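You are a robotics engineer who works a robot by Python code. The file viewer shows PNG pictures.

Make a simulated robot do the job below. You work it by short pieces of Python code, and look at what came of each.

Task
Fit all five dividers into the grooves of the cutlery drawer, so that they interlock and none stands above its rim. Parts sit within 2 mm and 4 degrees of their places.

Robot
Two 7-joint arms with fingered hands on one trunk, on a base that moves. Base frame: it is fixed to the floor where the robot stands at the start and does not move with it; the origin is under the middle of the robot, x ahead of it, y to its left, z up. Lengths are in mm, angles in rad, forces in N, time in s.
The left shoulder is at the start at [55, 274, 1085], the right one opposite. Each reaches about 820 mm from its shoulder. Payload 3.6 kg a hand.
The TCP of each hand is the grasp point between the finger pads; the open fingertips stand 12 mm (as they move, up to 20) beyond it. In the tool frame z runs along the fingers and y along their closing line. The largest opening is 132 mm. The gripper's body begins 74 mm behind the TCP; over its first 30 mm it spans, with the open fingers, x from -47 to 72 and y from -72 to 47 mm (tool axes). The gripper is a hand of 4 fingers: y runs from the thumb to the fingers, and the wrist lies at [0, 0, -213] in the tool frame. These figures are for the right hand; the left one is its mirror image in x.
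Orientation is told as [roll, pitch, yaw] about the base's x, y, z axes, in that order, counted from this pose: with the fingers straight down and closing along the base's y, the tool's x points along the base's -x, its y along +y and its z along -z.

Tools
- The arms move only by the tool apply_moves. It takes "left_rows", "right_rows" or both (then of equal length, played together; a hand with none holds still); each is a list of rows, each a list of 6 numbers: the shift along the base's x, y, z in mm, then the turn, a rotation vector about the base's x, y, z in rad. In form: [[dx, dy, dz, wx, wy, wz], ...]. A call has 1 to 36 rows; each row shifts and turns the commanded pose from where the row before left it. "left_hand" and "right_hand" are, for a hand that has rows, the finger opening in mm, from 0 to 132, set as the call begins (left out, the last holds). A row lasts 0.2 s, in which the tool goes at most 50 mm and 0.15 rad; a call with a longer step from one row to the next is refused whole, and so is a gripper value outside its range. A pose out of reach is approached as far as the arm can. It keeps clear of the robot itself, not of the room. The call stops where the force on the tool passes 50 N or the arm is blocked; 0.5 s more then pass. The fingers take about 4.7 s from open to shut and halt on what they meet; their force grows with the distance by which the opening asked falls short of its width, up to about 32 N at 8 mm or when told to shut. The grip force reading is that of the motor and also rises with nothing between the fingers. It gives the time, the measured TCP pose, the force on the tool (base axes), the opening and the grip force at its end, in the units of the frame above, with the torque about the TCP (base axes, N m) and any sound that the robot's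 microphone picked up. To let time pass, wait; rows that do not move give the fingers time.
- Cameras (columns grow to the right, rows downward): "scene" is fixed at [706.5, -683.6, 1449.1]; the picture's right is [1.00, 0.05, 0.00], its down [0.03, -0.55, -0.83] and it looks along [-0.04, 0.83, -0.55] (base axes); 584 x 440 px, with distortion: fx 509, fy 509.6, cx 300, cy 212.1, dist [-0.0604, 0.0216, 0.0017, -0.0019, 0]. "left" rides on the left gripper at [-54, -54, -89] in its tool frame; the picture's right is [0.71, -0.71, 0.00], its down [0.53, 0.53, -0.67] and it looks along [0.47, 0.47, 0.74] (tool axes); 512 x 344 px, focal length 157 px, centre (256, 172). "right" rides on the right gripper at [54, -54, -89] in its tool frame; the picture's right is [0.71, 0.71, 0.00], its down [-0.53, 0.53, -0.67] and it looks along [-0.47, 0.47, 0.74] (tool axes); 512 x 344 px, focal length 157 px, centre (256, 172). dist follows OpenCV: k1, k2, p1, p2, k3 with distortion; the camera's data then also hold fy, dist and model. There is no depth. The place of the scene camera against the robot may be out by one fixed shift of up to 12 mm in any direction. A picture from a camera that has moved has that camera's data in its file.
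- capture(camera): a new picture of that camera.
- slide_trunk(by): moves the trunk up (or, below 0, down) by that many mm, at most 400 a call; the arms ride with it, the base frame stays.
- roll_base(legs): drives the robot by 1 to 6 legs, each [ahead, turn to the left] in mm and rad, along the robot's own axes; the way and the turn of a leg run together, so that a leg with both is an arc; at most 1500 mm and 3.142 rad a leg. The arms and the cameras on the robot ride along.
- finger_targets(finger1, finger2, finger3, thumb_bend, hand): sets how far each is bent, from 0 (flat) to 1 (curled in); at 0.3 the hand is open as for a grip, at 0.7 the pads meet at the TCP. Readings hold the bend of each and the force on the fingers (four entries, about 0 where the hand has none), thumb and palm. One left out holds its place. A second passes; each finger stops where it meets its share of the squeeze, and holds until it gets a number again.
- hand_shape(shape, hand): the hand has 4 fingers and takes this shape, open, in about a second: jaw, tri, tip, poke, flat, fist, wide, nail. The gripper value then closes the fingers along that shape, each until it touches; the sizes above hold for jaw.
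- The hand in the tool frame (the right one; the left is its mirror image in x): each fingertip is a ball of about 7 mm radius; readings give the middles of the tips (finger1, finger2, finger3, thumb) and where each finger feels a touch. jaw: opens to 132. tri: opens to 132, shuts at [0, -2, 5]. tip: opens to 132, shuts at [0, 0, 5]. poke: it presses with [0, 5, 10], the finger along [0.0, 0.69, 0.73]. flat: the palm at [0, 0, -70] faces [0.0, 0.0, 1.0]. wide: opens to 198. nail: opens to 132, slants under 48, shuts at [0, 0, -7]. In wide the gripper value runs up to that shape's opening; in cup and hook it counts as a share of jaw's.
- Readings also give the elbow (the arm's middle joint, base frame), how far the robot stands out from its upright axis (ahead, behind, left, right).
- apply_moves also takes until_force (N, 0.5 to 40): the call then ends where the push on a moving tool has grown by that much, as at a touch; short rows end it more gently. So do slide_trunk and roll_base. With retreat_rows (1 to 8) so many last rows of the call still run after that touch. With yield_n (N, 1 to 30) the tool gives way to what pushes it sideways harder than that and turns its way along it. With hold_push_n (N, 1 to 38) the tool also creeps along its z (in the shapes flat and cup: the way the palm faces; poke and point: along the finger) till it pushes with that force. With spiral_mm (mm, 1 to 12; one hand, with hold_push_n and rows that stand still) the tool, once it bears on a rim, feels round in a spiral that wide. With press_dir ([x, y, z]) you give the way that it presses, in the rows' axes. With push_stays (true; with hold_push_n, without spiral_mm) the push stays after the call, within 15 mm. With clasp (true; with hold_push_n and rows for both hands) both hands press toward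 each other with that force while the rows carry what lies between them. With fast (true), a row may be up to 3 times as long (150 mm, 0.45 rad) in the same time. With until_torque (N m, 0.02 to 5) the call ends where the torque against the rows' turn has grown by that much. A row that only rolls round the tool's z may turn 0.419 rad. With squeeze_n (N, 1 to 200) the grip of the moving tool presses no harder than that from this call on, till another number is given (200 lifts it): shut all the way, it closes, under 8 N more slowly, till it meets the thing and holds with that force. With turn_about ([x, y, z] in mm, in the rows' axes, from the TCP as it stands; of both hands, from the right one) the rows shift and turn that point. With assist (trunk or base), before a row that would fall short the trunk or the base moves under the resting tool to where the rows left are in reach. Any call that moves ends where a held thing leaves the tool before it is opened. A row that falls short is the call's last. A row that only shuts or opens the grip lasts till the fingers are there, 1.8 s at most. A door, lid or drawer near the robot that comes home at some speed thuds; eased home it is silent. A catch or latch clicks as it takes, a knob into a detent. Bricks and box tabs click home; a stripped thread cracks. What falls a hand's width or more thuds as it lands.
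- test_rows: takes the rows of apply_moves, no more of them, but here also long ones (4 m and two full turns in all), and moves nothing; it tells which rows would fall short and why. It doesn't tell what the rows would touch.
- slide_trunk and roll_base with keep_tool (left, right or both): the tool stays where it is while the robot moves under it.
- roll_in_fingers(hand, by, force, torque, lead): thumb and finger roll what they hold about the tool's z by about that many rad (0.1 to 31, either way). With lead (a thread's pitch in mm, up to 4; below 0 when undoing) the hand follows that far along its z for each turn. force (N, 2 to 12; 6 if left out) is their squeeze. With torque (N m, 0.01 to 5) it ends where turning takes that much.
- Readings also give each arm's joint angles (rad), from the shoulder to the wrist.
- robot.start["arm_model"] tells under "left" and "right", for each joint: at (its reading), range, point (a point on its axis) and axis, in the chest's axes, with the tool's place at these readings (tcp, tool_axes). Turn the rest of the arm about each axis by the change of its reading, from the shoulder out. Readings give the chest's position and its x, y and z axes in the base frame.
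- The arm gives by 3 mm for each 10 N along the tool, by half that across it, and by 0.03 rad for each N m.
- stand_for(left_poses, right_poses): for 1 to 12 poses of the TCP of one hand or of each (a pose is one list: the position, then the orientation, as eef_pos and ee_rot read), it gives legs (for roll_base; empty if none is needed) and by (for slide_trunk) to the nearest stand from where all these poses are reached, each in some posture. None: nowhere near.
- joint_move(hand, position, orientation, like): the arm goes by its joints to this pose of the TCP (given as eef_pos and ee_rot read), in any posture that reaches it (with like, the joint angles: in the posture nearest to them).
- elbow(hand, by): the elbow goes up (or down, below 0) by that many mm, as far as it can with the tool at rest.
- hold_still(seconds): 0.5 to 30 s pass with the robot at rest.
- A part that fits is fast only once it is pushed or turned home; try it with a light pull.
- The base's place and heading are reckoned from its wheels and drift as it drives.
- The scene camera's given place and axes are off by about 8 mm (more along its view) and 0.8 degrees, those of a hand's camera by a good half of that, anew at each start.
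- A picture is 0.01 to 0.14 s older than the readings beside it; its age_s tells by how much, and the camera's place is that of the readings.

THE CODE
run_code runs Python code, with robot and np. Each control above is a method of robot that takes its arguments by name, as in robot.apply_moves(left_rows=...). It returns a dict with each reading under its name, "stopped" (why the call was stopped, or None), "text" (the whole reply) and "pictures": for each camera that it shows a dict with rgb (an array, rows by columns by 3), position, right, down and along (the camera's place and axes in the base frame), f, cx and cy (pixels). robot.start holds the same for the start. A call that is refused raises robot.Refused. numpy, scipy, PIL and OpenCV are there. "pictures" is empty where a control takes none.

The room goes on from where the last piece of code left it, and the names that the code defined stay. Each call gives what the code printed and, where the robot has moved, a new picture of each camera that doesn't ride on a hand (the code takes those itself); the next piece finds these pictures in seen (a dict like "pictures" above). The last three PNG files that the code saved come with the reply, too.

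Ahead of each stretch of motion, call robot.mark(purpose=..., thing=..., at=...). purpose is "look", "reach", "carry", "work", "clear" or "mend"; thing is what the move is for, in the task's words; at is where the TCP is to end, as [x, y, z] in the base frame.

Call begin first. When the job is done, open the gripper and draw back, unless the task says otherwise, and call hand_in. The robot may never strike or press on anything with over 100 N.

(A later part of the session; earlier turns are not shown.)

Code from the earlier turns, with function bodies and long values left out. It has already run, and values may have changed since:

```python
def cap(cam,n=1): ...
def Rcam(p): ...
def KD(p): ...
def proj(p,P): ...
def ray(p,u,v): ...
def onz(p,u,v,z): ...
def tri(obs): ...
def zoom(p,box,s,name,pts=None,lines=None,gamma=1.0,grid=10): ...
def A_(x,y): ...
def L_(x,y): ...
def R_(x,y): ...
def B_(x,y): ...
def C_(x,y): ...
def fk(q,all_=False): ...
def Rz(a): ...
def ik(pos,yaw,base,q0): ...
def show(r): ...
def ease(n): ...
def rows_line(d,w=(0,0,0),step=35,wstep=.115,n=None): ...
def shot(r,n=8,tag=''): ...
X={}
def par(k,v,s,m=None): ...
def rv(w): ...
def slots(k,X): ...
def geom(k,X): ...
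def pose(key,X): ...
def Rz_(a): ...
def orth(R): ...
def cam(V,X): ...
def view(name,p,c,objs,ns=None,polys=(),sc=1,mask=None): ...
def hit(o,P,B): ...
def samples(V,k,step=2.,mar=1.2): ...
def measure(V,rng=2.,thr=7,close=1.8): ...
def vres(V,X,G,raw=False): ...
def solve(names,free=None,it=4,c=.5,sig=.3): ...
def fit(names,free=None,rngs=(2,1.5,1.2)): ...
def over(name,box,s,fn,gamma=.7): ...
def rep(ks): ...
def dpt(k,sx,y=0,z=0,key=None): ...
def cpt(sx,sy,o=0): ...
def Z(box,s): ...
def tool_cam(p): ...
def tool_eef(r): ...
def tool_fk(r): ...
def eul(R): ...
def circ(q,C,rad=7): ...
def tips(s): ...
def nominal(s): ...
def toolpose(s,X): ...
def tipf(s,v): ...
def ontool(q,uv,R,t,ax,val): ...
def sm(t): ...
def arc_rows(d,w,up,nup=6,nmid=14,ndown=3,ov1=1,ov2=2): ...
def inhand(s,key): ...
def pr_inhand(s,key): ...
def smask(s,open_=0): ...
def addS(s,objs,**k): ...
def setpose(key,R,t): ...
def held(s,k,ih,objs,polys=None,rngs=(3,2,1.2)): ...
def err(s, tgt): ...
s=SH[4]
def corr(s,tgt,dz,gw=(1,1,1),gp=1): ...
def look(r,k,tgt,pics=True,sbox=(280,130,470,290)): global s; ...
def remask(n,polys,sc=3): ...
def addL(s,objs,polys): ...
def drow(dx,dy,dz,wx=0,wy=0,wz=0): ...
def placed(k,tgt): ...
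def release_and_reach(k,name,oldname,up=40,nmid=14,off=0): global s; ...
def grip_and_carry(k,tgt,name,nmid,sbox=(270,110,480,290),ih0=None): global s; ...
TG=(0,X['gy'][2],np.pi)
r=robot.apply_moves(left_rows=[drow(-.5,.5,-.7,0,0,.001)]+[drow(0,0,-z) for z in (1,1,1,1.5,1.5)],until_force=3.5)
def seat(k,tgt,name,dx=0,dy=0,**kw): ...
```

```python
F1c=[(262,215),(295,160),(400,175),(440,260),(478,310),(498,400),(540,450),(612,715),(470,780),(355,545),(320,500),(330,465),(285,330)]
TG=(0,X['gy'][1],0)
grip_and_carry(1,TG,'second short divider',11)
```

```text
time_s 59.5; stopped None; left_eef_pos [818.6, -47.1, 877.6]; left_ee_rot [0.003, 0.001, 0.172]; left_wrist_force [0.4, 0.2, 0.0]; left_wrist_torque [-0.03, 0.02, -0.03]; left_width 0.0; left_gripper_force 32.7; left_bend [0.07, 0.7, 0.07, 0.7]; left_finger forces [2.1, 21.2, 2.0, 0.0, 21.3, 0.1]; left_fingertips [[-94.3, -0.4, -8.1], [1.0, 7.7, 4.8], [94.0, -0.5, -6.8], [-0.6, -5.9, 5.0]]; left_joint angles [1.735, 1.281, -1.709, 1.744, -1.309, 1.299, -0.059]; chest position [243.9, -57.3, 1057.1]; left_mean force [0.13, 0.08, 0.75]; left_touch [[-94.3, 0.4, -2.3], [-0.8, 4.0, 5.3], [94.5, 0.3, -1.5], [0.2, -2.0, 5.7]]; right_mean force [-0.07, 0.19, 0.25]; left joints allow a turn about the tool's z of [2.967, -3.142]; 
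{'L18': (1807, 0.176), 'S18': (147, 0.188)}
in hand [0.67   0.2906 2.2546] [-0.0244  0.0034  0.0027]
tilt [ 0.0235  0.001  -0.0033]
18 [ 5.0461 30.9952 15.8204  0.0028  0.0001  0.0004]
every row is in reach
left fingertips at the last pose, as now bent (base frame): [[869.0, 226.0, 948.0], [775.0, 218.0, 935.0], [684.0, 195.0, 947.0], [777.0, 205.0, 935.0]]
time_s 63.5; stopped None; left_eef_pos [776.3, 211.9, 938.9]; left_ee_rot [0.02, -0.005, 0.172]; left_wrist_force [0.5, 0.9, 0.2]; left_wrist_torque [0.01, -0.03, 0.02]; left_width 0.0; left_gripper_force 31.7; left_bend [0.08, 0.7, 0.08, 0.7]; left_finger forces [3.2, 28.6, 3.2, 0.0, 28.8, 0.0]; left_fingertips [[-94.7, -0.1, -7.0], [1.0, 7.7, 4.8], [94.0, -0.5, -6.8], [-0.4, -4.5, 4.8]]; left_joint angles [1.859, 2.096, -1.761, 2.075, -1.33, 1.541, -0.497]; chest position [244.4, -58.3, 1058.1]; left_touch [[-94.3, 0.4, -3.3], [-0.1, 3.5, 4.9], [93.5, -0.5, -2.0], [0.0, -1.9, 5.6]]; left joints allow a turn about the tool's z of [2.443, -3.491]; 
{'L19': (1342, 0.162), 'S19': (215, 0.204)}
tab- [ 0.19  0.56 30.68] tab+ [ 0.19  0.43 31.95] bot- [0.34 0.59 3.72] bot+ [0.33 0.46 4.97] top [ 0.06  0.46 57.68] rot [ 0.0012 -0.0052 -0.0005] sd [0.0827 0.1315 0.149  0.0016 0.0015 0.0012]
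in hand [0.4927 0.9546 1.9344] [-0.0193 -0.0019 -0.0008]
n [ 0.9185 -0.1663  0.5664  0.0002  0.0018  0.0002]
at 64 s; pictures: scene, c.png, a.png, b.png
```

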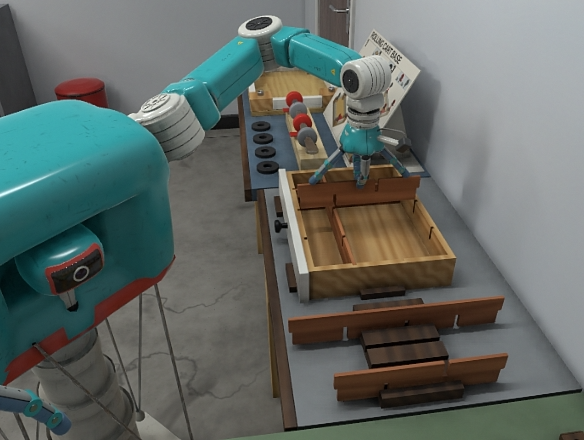

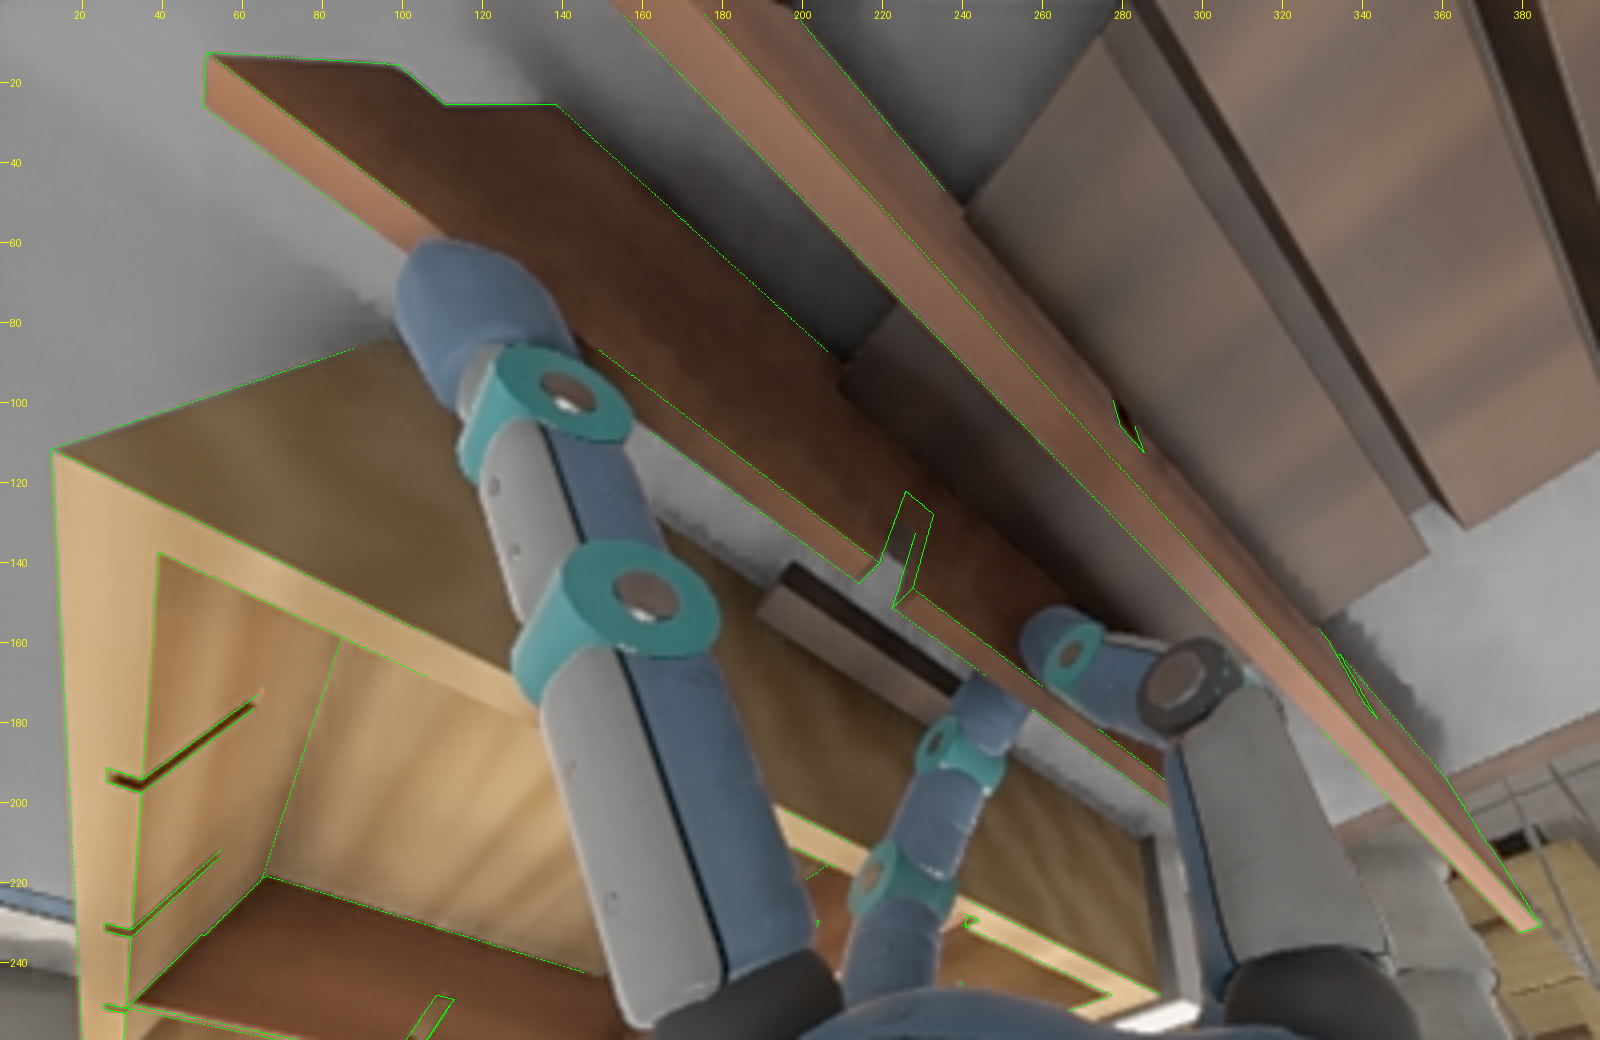

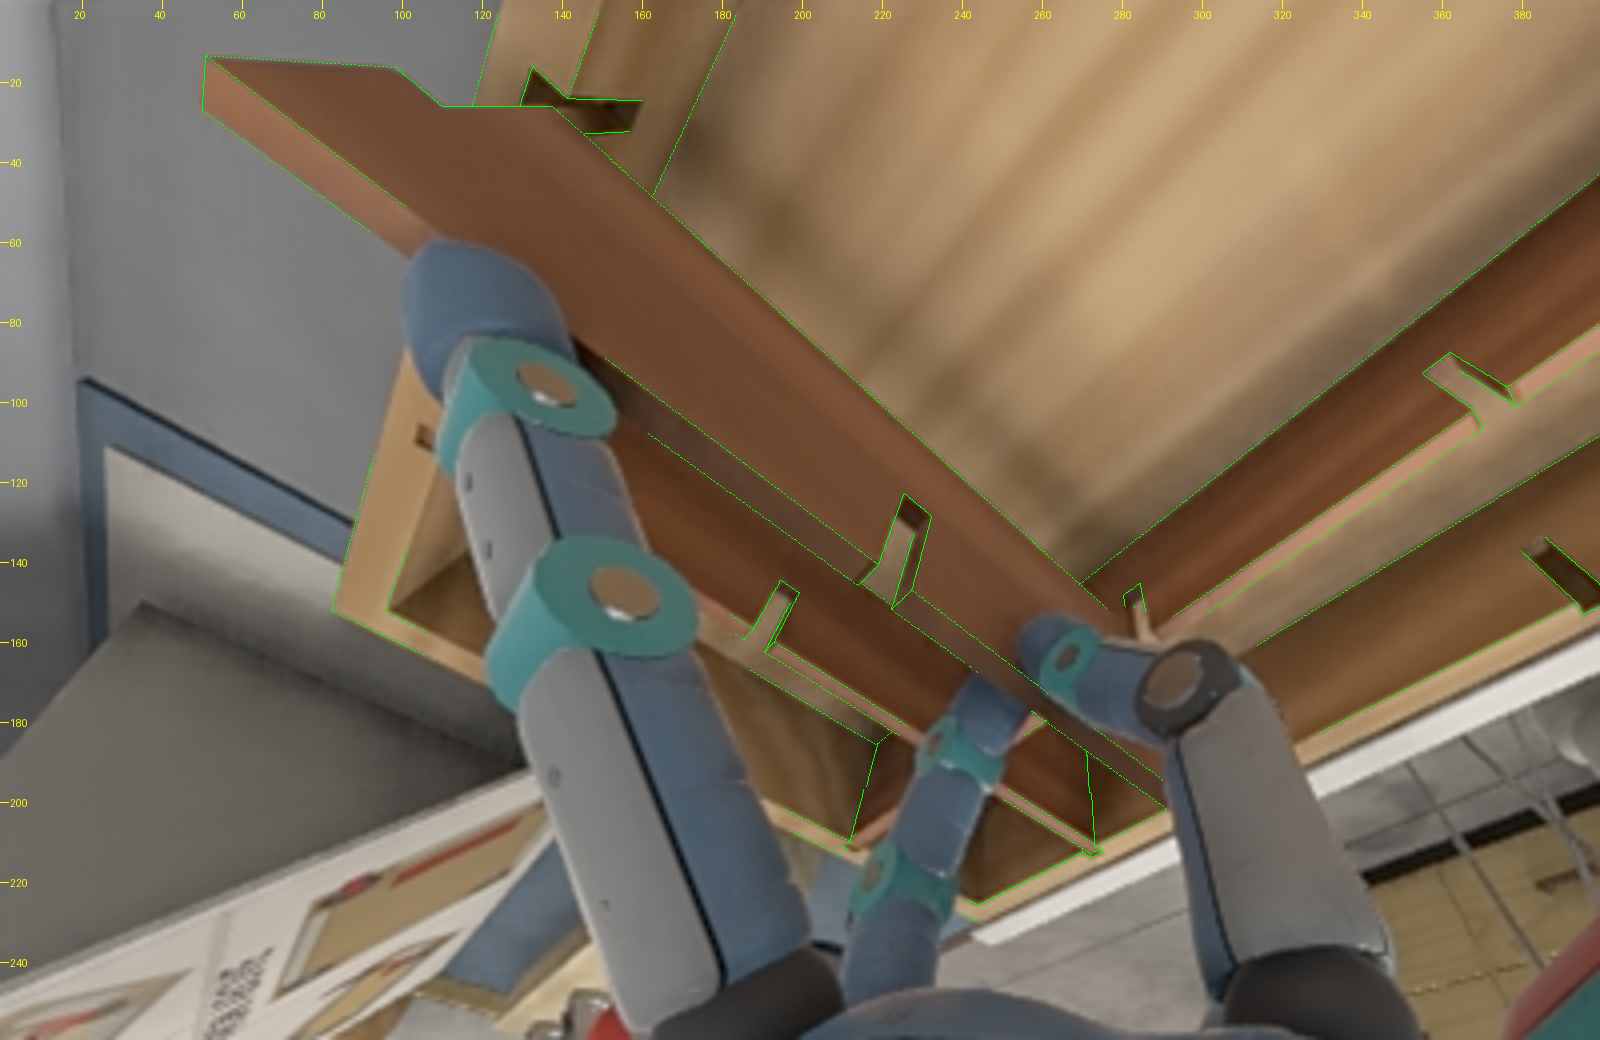

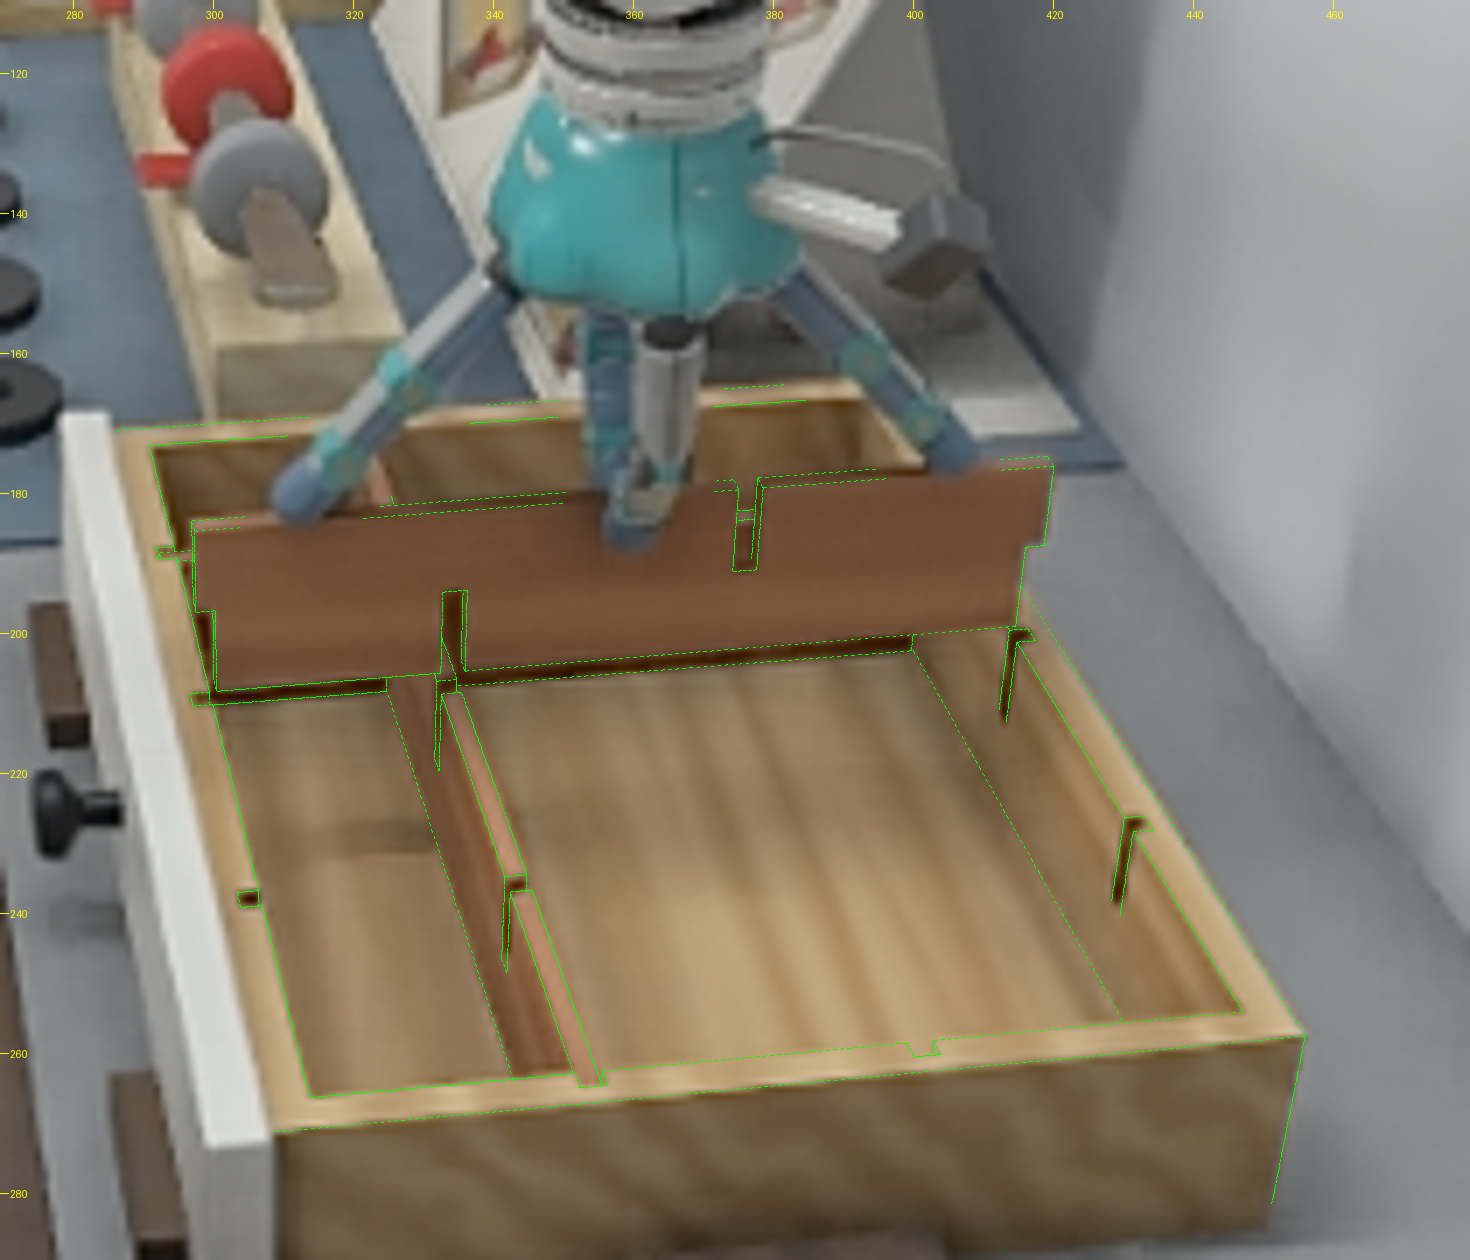

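```python
d,W=corr(s,TG,-1.,gw=(0,.5,0))
r=robot.apply_moves(left_rows=[list(np.r_[d,W])]+[drow(0,0,-z) for z in (2,2,2,3,5,5,4,3,2)],until_force=3.5);show(r)
look(r,1,TG,pics=False)
```

```text
tab- [ 0.19  0.56 30.68] tab+ [ 0.19  0.43 31.95] bot- [0.34 0.59 3.72] bot+ [0.33 0.46 4.97] top [ 0.06  0.46 57.68] rot [ 0.0012 -0.0052 -0.0005] sd [0.0827 0.1315 0.149  0.0016 0.0015 0.0012]
corr [-0.0425 -0.5084 -0.9984] [-0.0004  0.0026  0.    ]
time_s 65.8; stopped None; left_eef_pos [777.1, 210.6, 909.5]; left_ee_rot [0.02, -0.004, 0.172]; left_wrist_force [1.5, -0.5, -1.3]; left_wrist_torque [0.01, 0.02, 0.03]; left_width 0.0; left_gripper_force 31.9; left_bend [0.08, 0.7, 0.08, 0.7]; left_finger forces [3.2, 28.9, 3.1, 0.0, 29.1, 0.0]; left_fingertips [[-94.7, -0.1, -7.0], [1.0, 7.7, 4.8], [94.0, -0.5, -6.8], [-0.4, -4.5, 4.8]]; left_joint angles [1.801, 2.084, -1.805, 2.094, -1.368, 1.443, -0.49]; chest position [244.6, -58.4, 1058.1]; left_touch [[-93.9, 0.1, -2.6], [-0.3, 4.5, 5.0], [93.8, -0.5, -2.1], [0.2, -1.5, 5.1]]; left joints allow a turn about the tool's z of [2.443, -3.491]; 
{'L20': (1477, 0.195), 'S20': (186, 0.186)}
tab- [ 0.43 -0.43  3.04] tab+ [0.43 0.15 3.  ] bot- [  0.43  -0.48 -23.93] bot+ [  0.43   0.09 -23.97] top [ 0.43 -0.09 29.38] rot [-0.002   0.0001  0.0024] sd [0.0883 0.1432 0.1737 0.0023 0.0019 0.0015]
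in hand [0.5917 0.7157 2.3641] [-0.0238  0.0026  0.0013]
n [0.5656 0.0182 0.7599 0.0007 0.0024 0.0013]
at 66 s; pictures: scene
```

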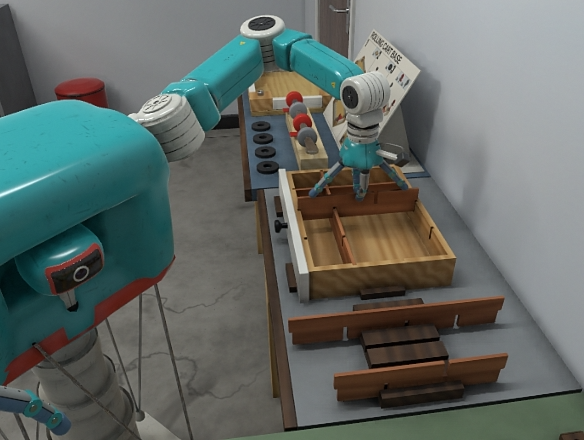

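```python
r=robot.apply_moves(left_rows=[drow(-.35,.15,-1,0,0,-.001)]+[drow(0,0,-z) for z in (1,1,1,1.5,1.5)],until_force=3.5);show(r)
e,w=look(r,1,TG,pics=False)
if r['stopped'] is None and e[2]<-3 and abs(w[1])<.008: seat(1,TG,'second short divider')
```

```text
time_s 67.3; stopped None; left_eef_pos [775.9, 210.3, 903.5]; left_ee_rot [0.023, -0.004, 0.171]; left_wrist_force [-0.8, -0.1, -0.3]; left_wrist_torque [0.0, 0.02, 0.02]; left_width 0.0; left_gripper_force 32.2; left_bend [0.08, 0.7, 0.08, 0.7]; left_finger forces [3.3, 28.8, 3.4, 0.1, 29.0, 0.0]; left_fingertips [[-94.7, -0.1, -7.0], [1.0, 7.7, 4.8], [94.0, -0.5, -6.8], [-0.4, -4.5, 4.8]]; left_joint angles [1.785, 2.082, -1.815, 2.1, -1.377, 1.419, -0.489]; chest position [244.5, -58.3, 1058.1]; left_touch [[-93.9, -0.4, -1.3], [0.1, 4.2, 5.5], [94.5, -0.4, -1.8], [-0.4, -1.6, 4.7]]; left joints allow a turn about the tool's z of [2.443, -3.491]; 
{'L21': (1501, 0.186), 'S21': (166, 0.135)}
tab- [-0.31  0.22 -4.46] tab+ [-0.31  0.3  -3.63] bot- [ -0.22   0.14 -31.42] bot+ [ -0.22   0.21 -30.6 ] top [-0.4   0.34 22.32] rot [-0.0031 -0.0034  0.0003] sd [0.0888 0.1383 0.1753 0.0023 0.0019 0.0015]
in hand [0.5207 0.9163 2.0226] [-0.0257 -0.0012 -0.0008]
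n [ 0.6095 -0.0924  1.2397  0.0005  0.002   0.0016]
time_s 70.4; stopped stopped in row 12 (left hand): the force on the tool changed by as much as was asked; the commanded pose now lies on the row's line, as far along as the tool got; left_eef_pos [777.1, 210.8, 879.7]; left_ee_rot [0.02, -0.002, 0.171]; left_wrist_force [0.9, 0.1, 2.6]; left_wrist_torque [-0.05, 0.11, 0.03]; left_width 0.0; left_gripper_force 32.2; left_bend [0.08, 0.7, 0.08, 0.7]; left_finger forces [3.1, 29.6, 4.3, 0.0, 29.7, 0.0]; left_fingertips [[-94.7, -0.1, -7.0], [1.0, 7.7, 4.8], [94.0, -0.5, -6.8], [-0.4, -4.5, 4.8]]; left_joint angles [1.735, 2.061, -1.852, 2.101, -1.407, 1.337, -0.485]; chest position [244.3, -58.4, 1058.1]; left_touch [[-93.9, 0.0, -1.9], [-0.3, 4.0, 5.1], [93.7, -0.5, -2.6], [0.0, -1.8, 5.9]]; left joints allow a turn about the tool's z of [2.443, -3.491]; stopped in row 12 (left hand) the force on the tool changed by as much as was asked; the commanded pose now lies on the row's line, as far along as the tool got; 
{'L22': (1629, 0.203), 'S22': (145, 0.131)}
tab- [  0.4    0.66 -28.55] tab+ [  0.4    0.38 -28.56] bot- [  0.4    0.79 -55.52] bot+ [  0.4    0.52 -55.53] top [ 0.41  0.39 -2.19] rot [ 0.0049  0.0001 -0.0011] sd [0.0917 0.1468 0.188  0.0019 0.0021 0.0017]
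in hand [0.5012 0.8146 2.1577] [-0.0179  0.0005 -0.0016]
n [0.1329 0.0703 0.2476 0.0012 0.0022 0.001 ]
at 70 s; pictures: scene, a.png, b.png
```

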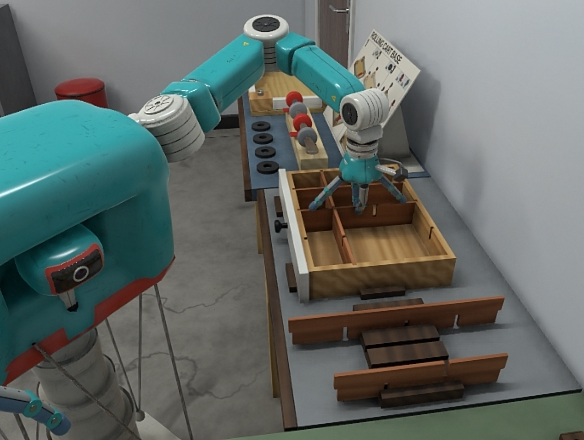

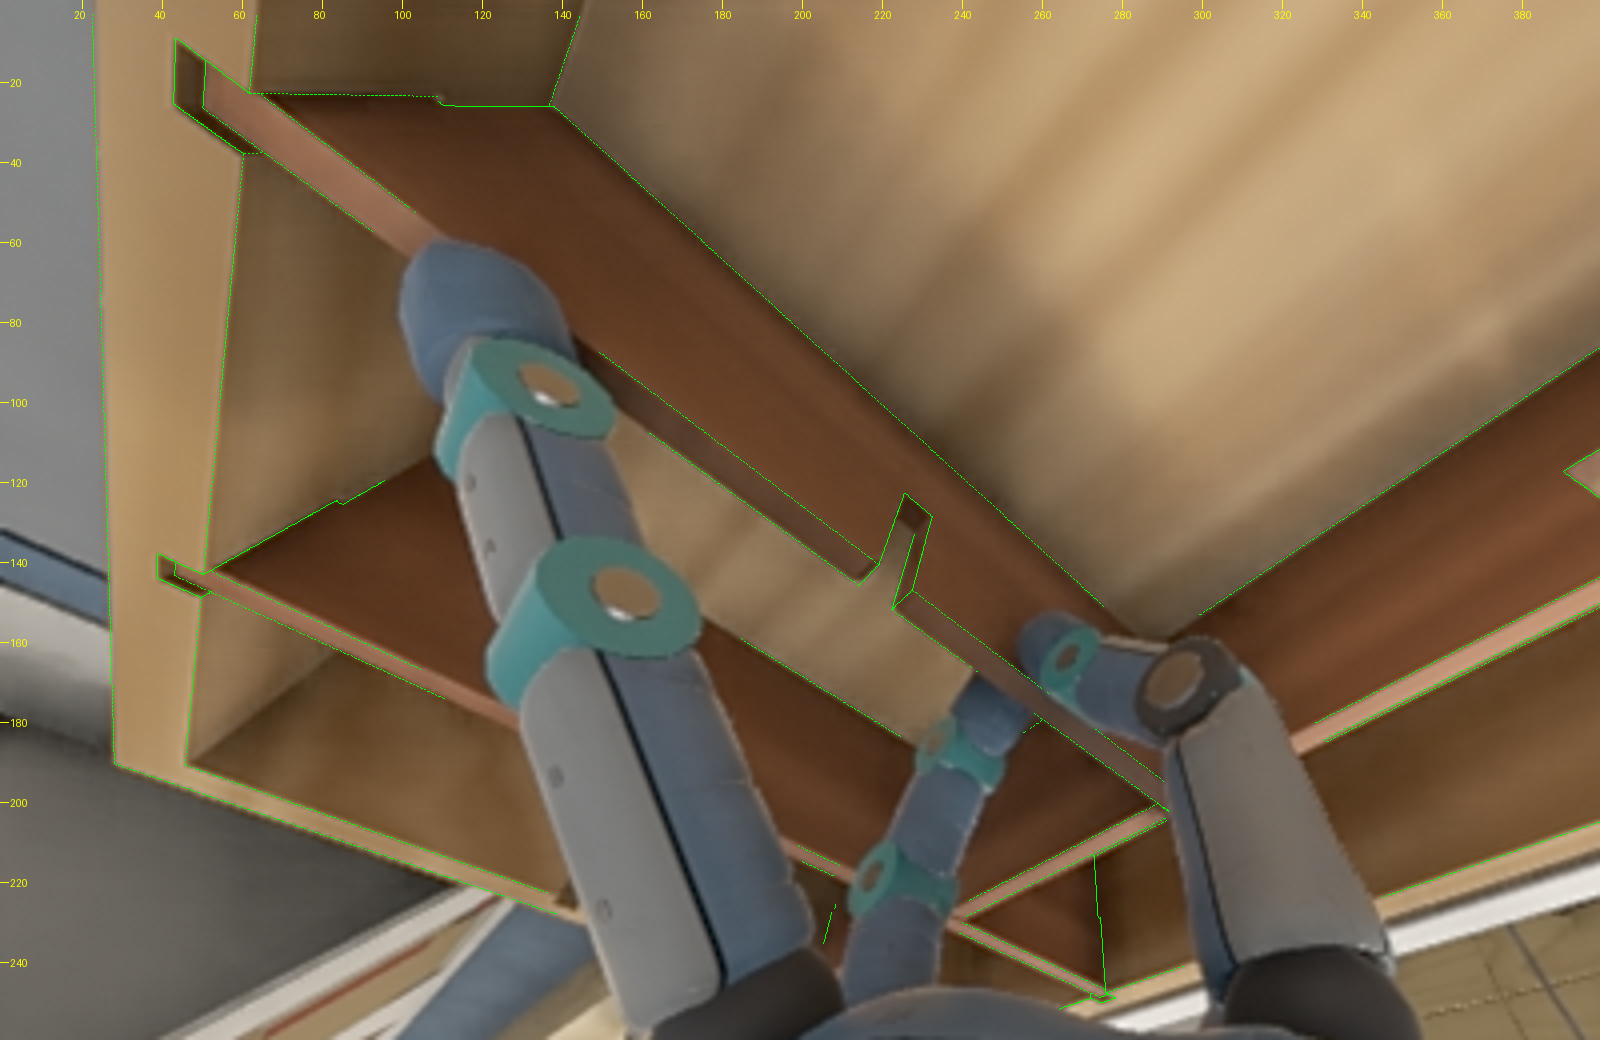

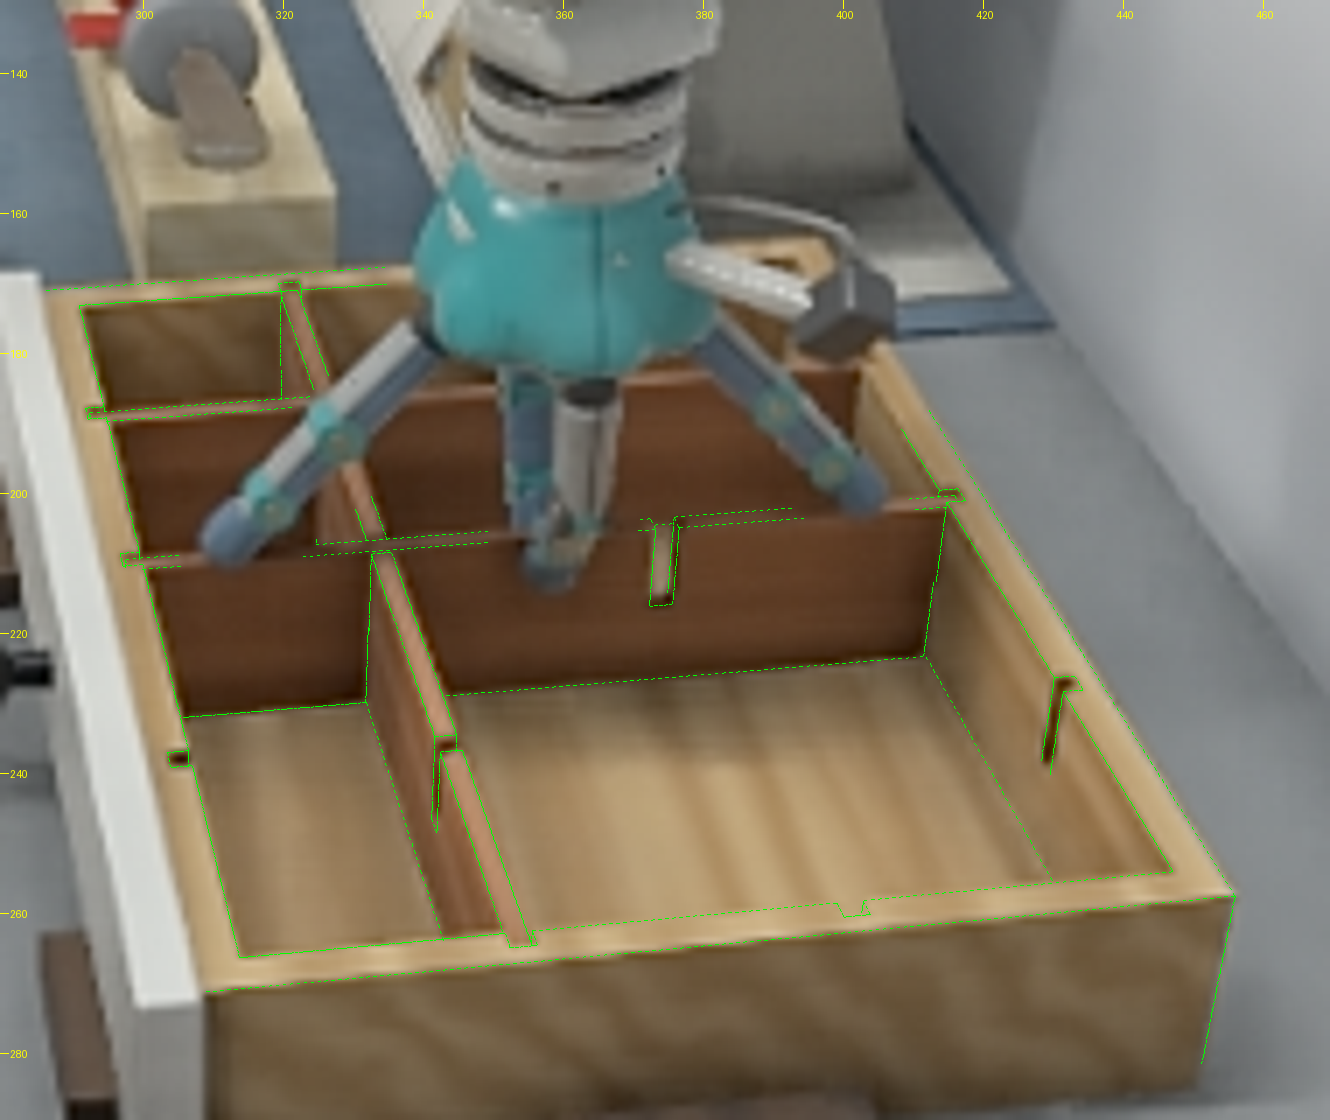

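```python
placed(1,TG)
release_and_reach(5,'third short divider','second short divider',nmid=14)
```

```text
every row is in reach
left fingertips at the last pose, as now bent (base frame): [[936.0, -182.0, 886.0], [843.0, -191.0, 874.0], [751.0, -213.0, 886.0], [845.0, -203.0, 874.0]] [-0.0226 -0.0035 -0.0013] [ 6.3951 38.4424 12.      0.0021  0.0003  0.0001] 19
time_s 71.9; stopped None; left_eef_pos [776.7, 210.7, 879.5]; left_ee_rot [0.022, -0.002, 0.172]; left_wrist_force [-0.3, 0.3, 0.3]; left_wrist_torque [-0.01, 0.03, -0.06]; left_width 21.1; left_gripper_force 0.1; left_bend [0.06, 0.64, 0.04, 0.64]; left_finger forces [0.0, 0.0, 0.3, 0.1, 0.1, 0.0]; left_fingertips [[-96.1, -0.5, -10.4], [0.0, 16.0, 5.8], [95.5, 0.1, -9.6], [0.1, -17.1, 5.6]]; left_joint angles [1.735, 2.063, -1.85, 2.105, -1.408, 1.335, -0.482]; chest position [244.5, -58.4, 1058.1]; left_mean force [0.35, -0.21, 1.48]; left_touch [None, None, [95.6, -0.3, -3.0], None]; right_mean force [-0.08, 0.04, 0.2]; left joints allow a turn about the tool's z of [2.443, -3.491]; 
time_s 77.0; stopped None; left_eef_pos [844.0, -197.9, 877.1]; left_ee_rot [-0.002, 0.001, 0.164]; left_wrist_force [-0.3, 0.1, -0.3]; left_wrist_torque [0.05, 0.03, 0.02]; left_width 21.1; left_gripper_force 0.0; left_bend [0.06, 0.64, 0.05, 0.64]; left_finger forces [0.1, 0.1, 0.1, 0.1, 0.1, 0.0]; left_fingertips [[-96.1, -0.5, -10.4], [0.0, 17.2, 5.1], [95.5, 0.1, -9.6], [0.1, -17.1, 5.6]]; left_joint angles [1.751, 0.778, -1.681, 1.15, -1.222, 1.368, -0.15]; chest position [244.8, -58.6, 1057.6]; left joints allow a turn about the tool's z of [2.793, -3.491]; 
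{'L23': (1650, 0.18)}
in hand [1.3674 0.6492 1.7421] [-0.0023 -0.      0.0079]
at 77 s; pictures: scene, a.png
```

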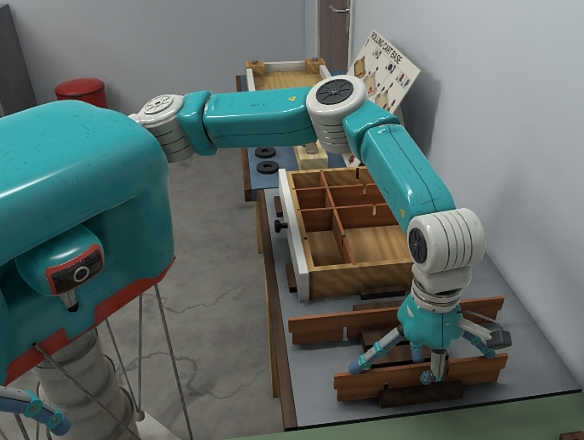

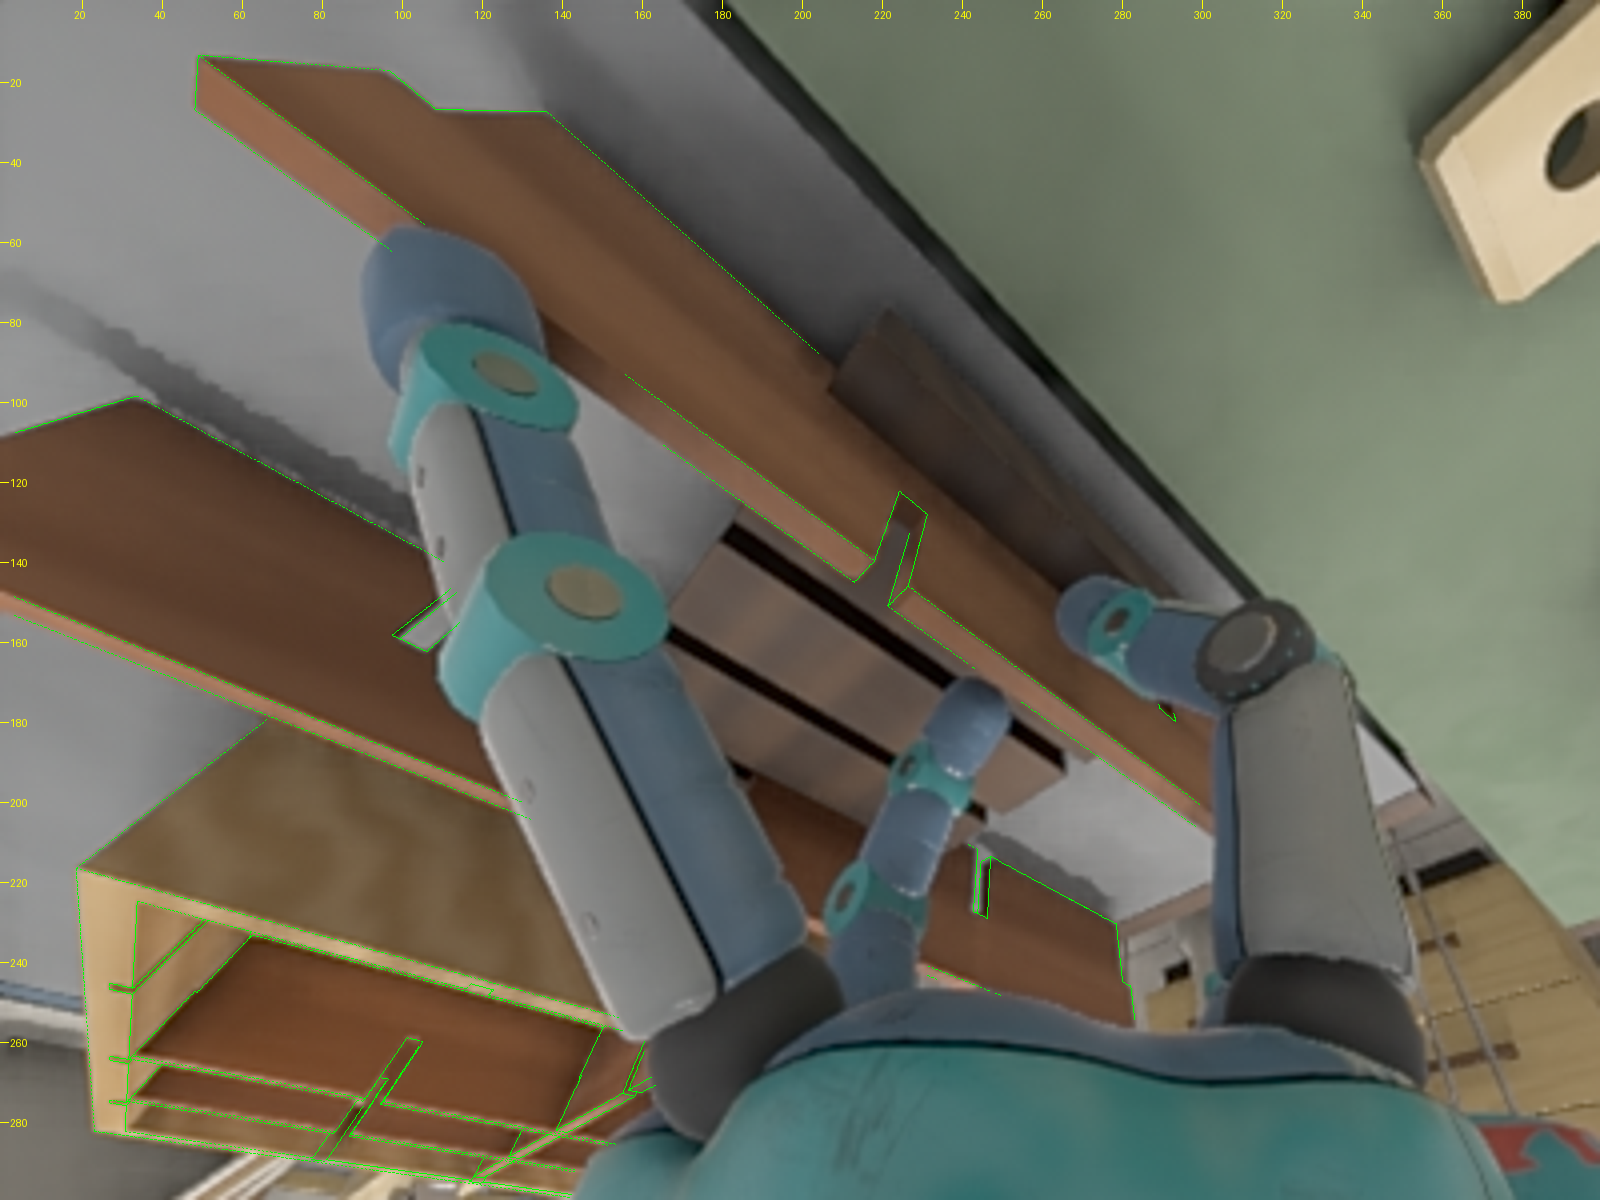

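```python
TG=(0,X['gy'][0],0)
grip_and_carry(5,TG,'third short divider',12)
```

```text
time_s 78.7; stopped None; left_eef_pos [843.9, -198.0, 877.3]; left_ee_rot [0.0, 0.004, 0.161]; left_wrist_force [0.4, -0.2, 0.4]; left_wrist_torque [-0.01, 0.05, -0.04]; left_width 3.0; left_gripper_force 32.0; left_bend [0.07, 0.7, 0.09, 0.71]; left_finger forces [2.9, 28.3, 3.6, 0.0, 28.9, 0.1]; left_fingertips [[-94.7, -0.4, -10.2], [-0.1, 8.0, 3.7], [93.3, -0.3, -6.1], [-0.1, -4.8, 4.4]]; left_joint angles [1.751, 0.778, -1.679, 1.148, -1.22, 1.37, -0.152]; chest position [244.8, -58.7, 1057.6]; left_mean force [-0.34, -0.18, 0.73]; left_touch [[-94.8, 2.0, -3.9], [0.1, 5.5, 4.1], [93.2, 0.1, -1.7], [0.0, -0.6, 3.8]]; right_mean force [-0.04, 0.01, 0.04]; left joints allow a turn about the tool's z of [2.793, -3.491]; 
{'L24': (1587, 0.17), 'S24': (203, 0.163)}
in hand [1.7491 1.4323 2.8508] [-0.0145 -0.0069  0.0174]
tilt [ 0.0163  0.0082 -0.0073]
19 [ 5.5658 33.9401 15.8204  0.0018  0.0009  0.0008]
every row is in reach
left fingertips at the last pose, as now bent (base frame): [[887.0, 127.0, 948.0], [792.0, 120.0, 936.0], [701.0, 97.0, 946.0], [794.0, 107.0, 936.0]]
time_s 83.0; stopped None; left_eef_pos [792.8, 112.7, 939.2]; left_ee_rot [0.018, 0.002, 0.163]; left_wrist_force [-0.4, 0.4, -0.1]; left_wrist_torque [0.01, 0.0, 0.0]; left_width 2.6; left_gripper_force 31.9; left_bend [0.06, 0.7, 0.1, 0.71]; left_finger forces [4.2, 27.9, 4.7, 0.0, 27.8, 0.0]; left_fingertips [[-94.7, -0.4, -10.2], [-0.1, 8.0, 3.7], [92.2, 0.0, -5.3], [-0.1, -4.8, 4.4]]; left_joint angles [1.806, 1.796, -1.682, 2.012, -1.281, 1.482, -0.281]; chest position [244.6, -58.3, 1058.0]; left_touch [[-96.5, 0.5, -4.1], [0.0, 5.1, 3.5], [92.3, 0.0, -1.6], [0.3, -1.2, 3.4]]; left joints allow a turn about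 the tool's z of [2.618, -3.316]; 
{'L25': (1518, 0.156), 'S25': (241, 0.205)}
tab- [ 1.65  0.45 29.83] tab+ [ 1.61  2.54 33.3 ] bot- [2.03 0.66 2.9 ] bot+ [2.   2.71 6.29] top [ 1.26  1.3  57.92] rot [ 0.0071 -0.0142  0.0086] sd [0.0741 0.122  0.1364 0.0016 0.0014 0.0012]
in hand [1.7562 1.4259 2.4511] [-0.0129 -0.0166  0.0187]
n [ 0.5514 -0.0684 -0.0796  0.0008  0.0009 -0.0005]
at 83 s; pictures: scene, c.png, a.png, b.png
```

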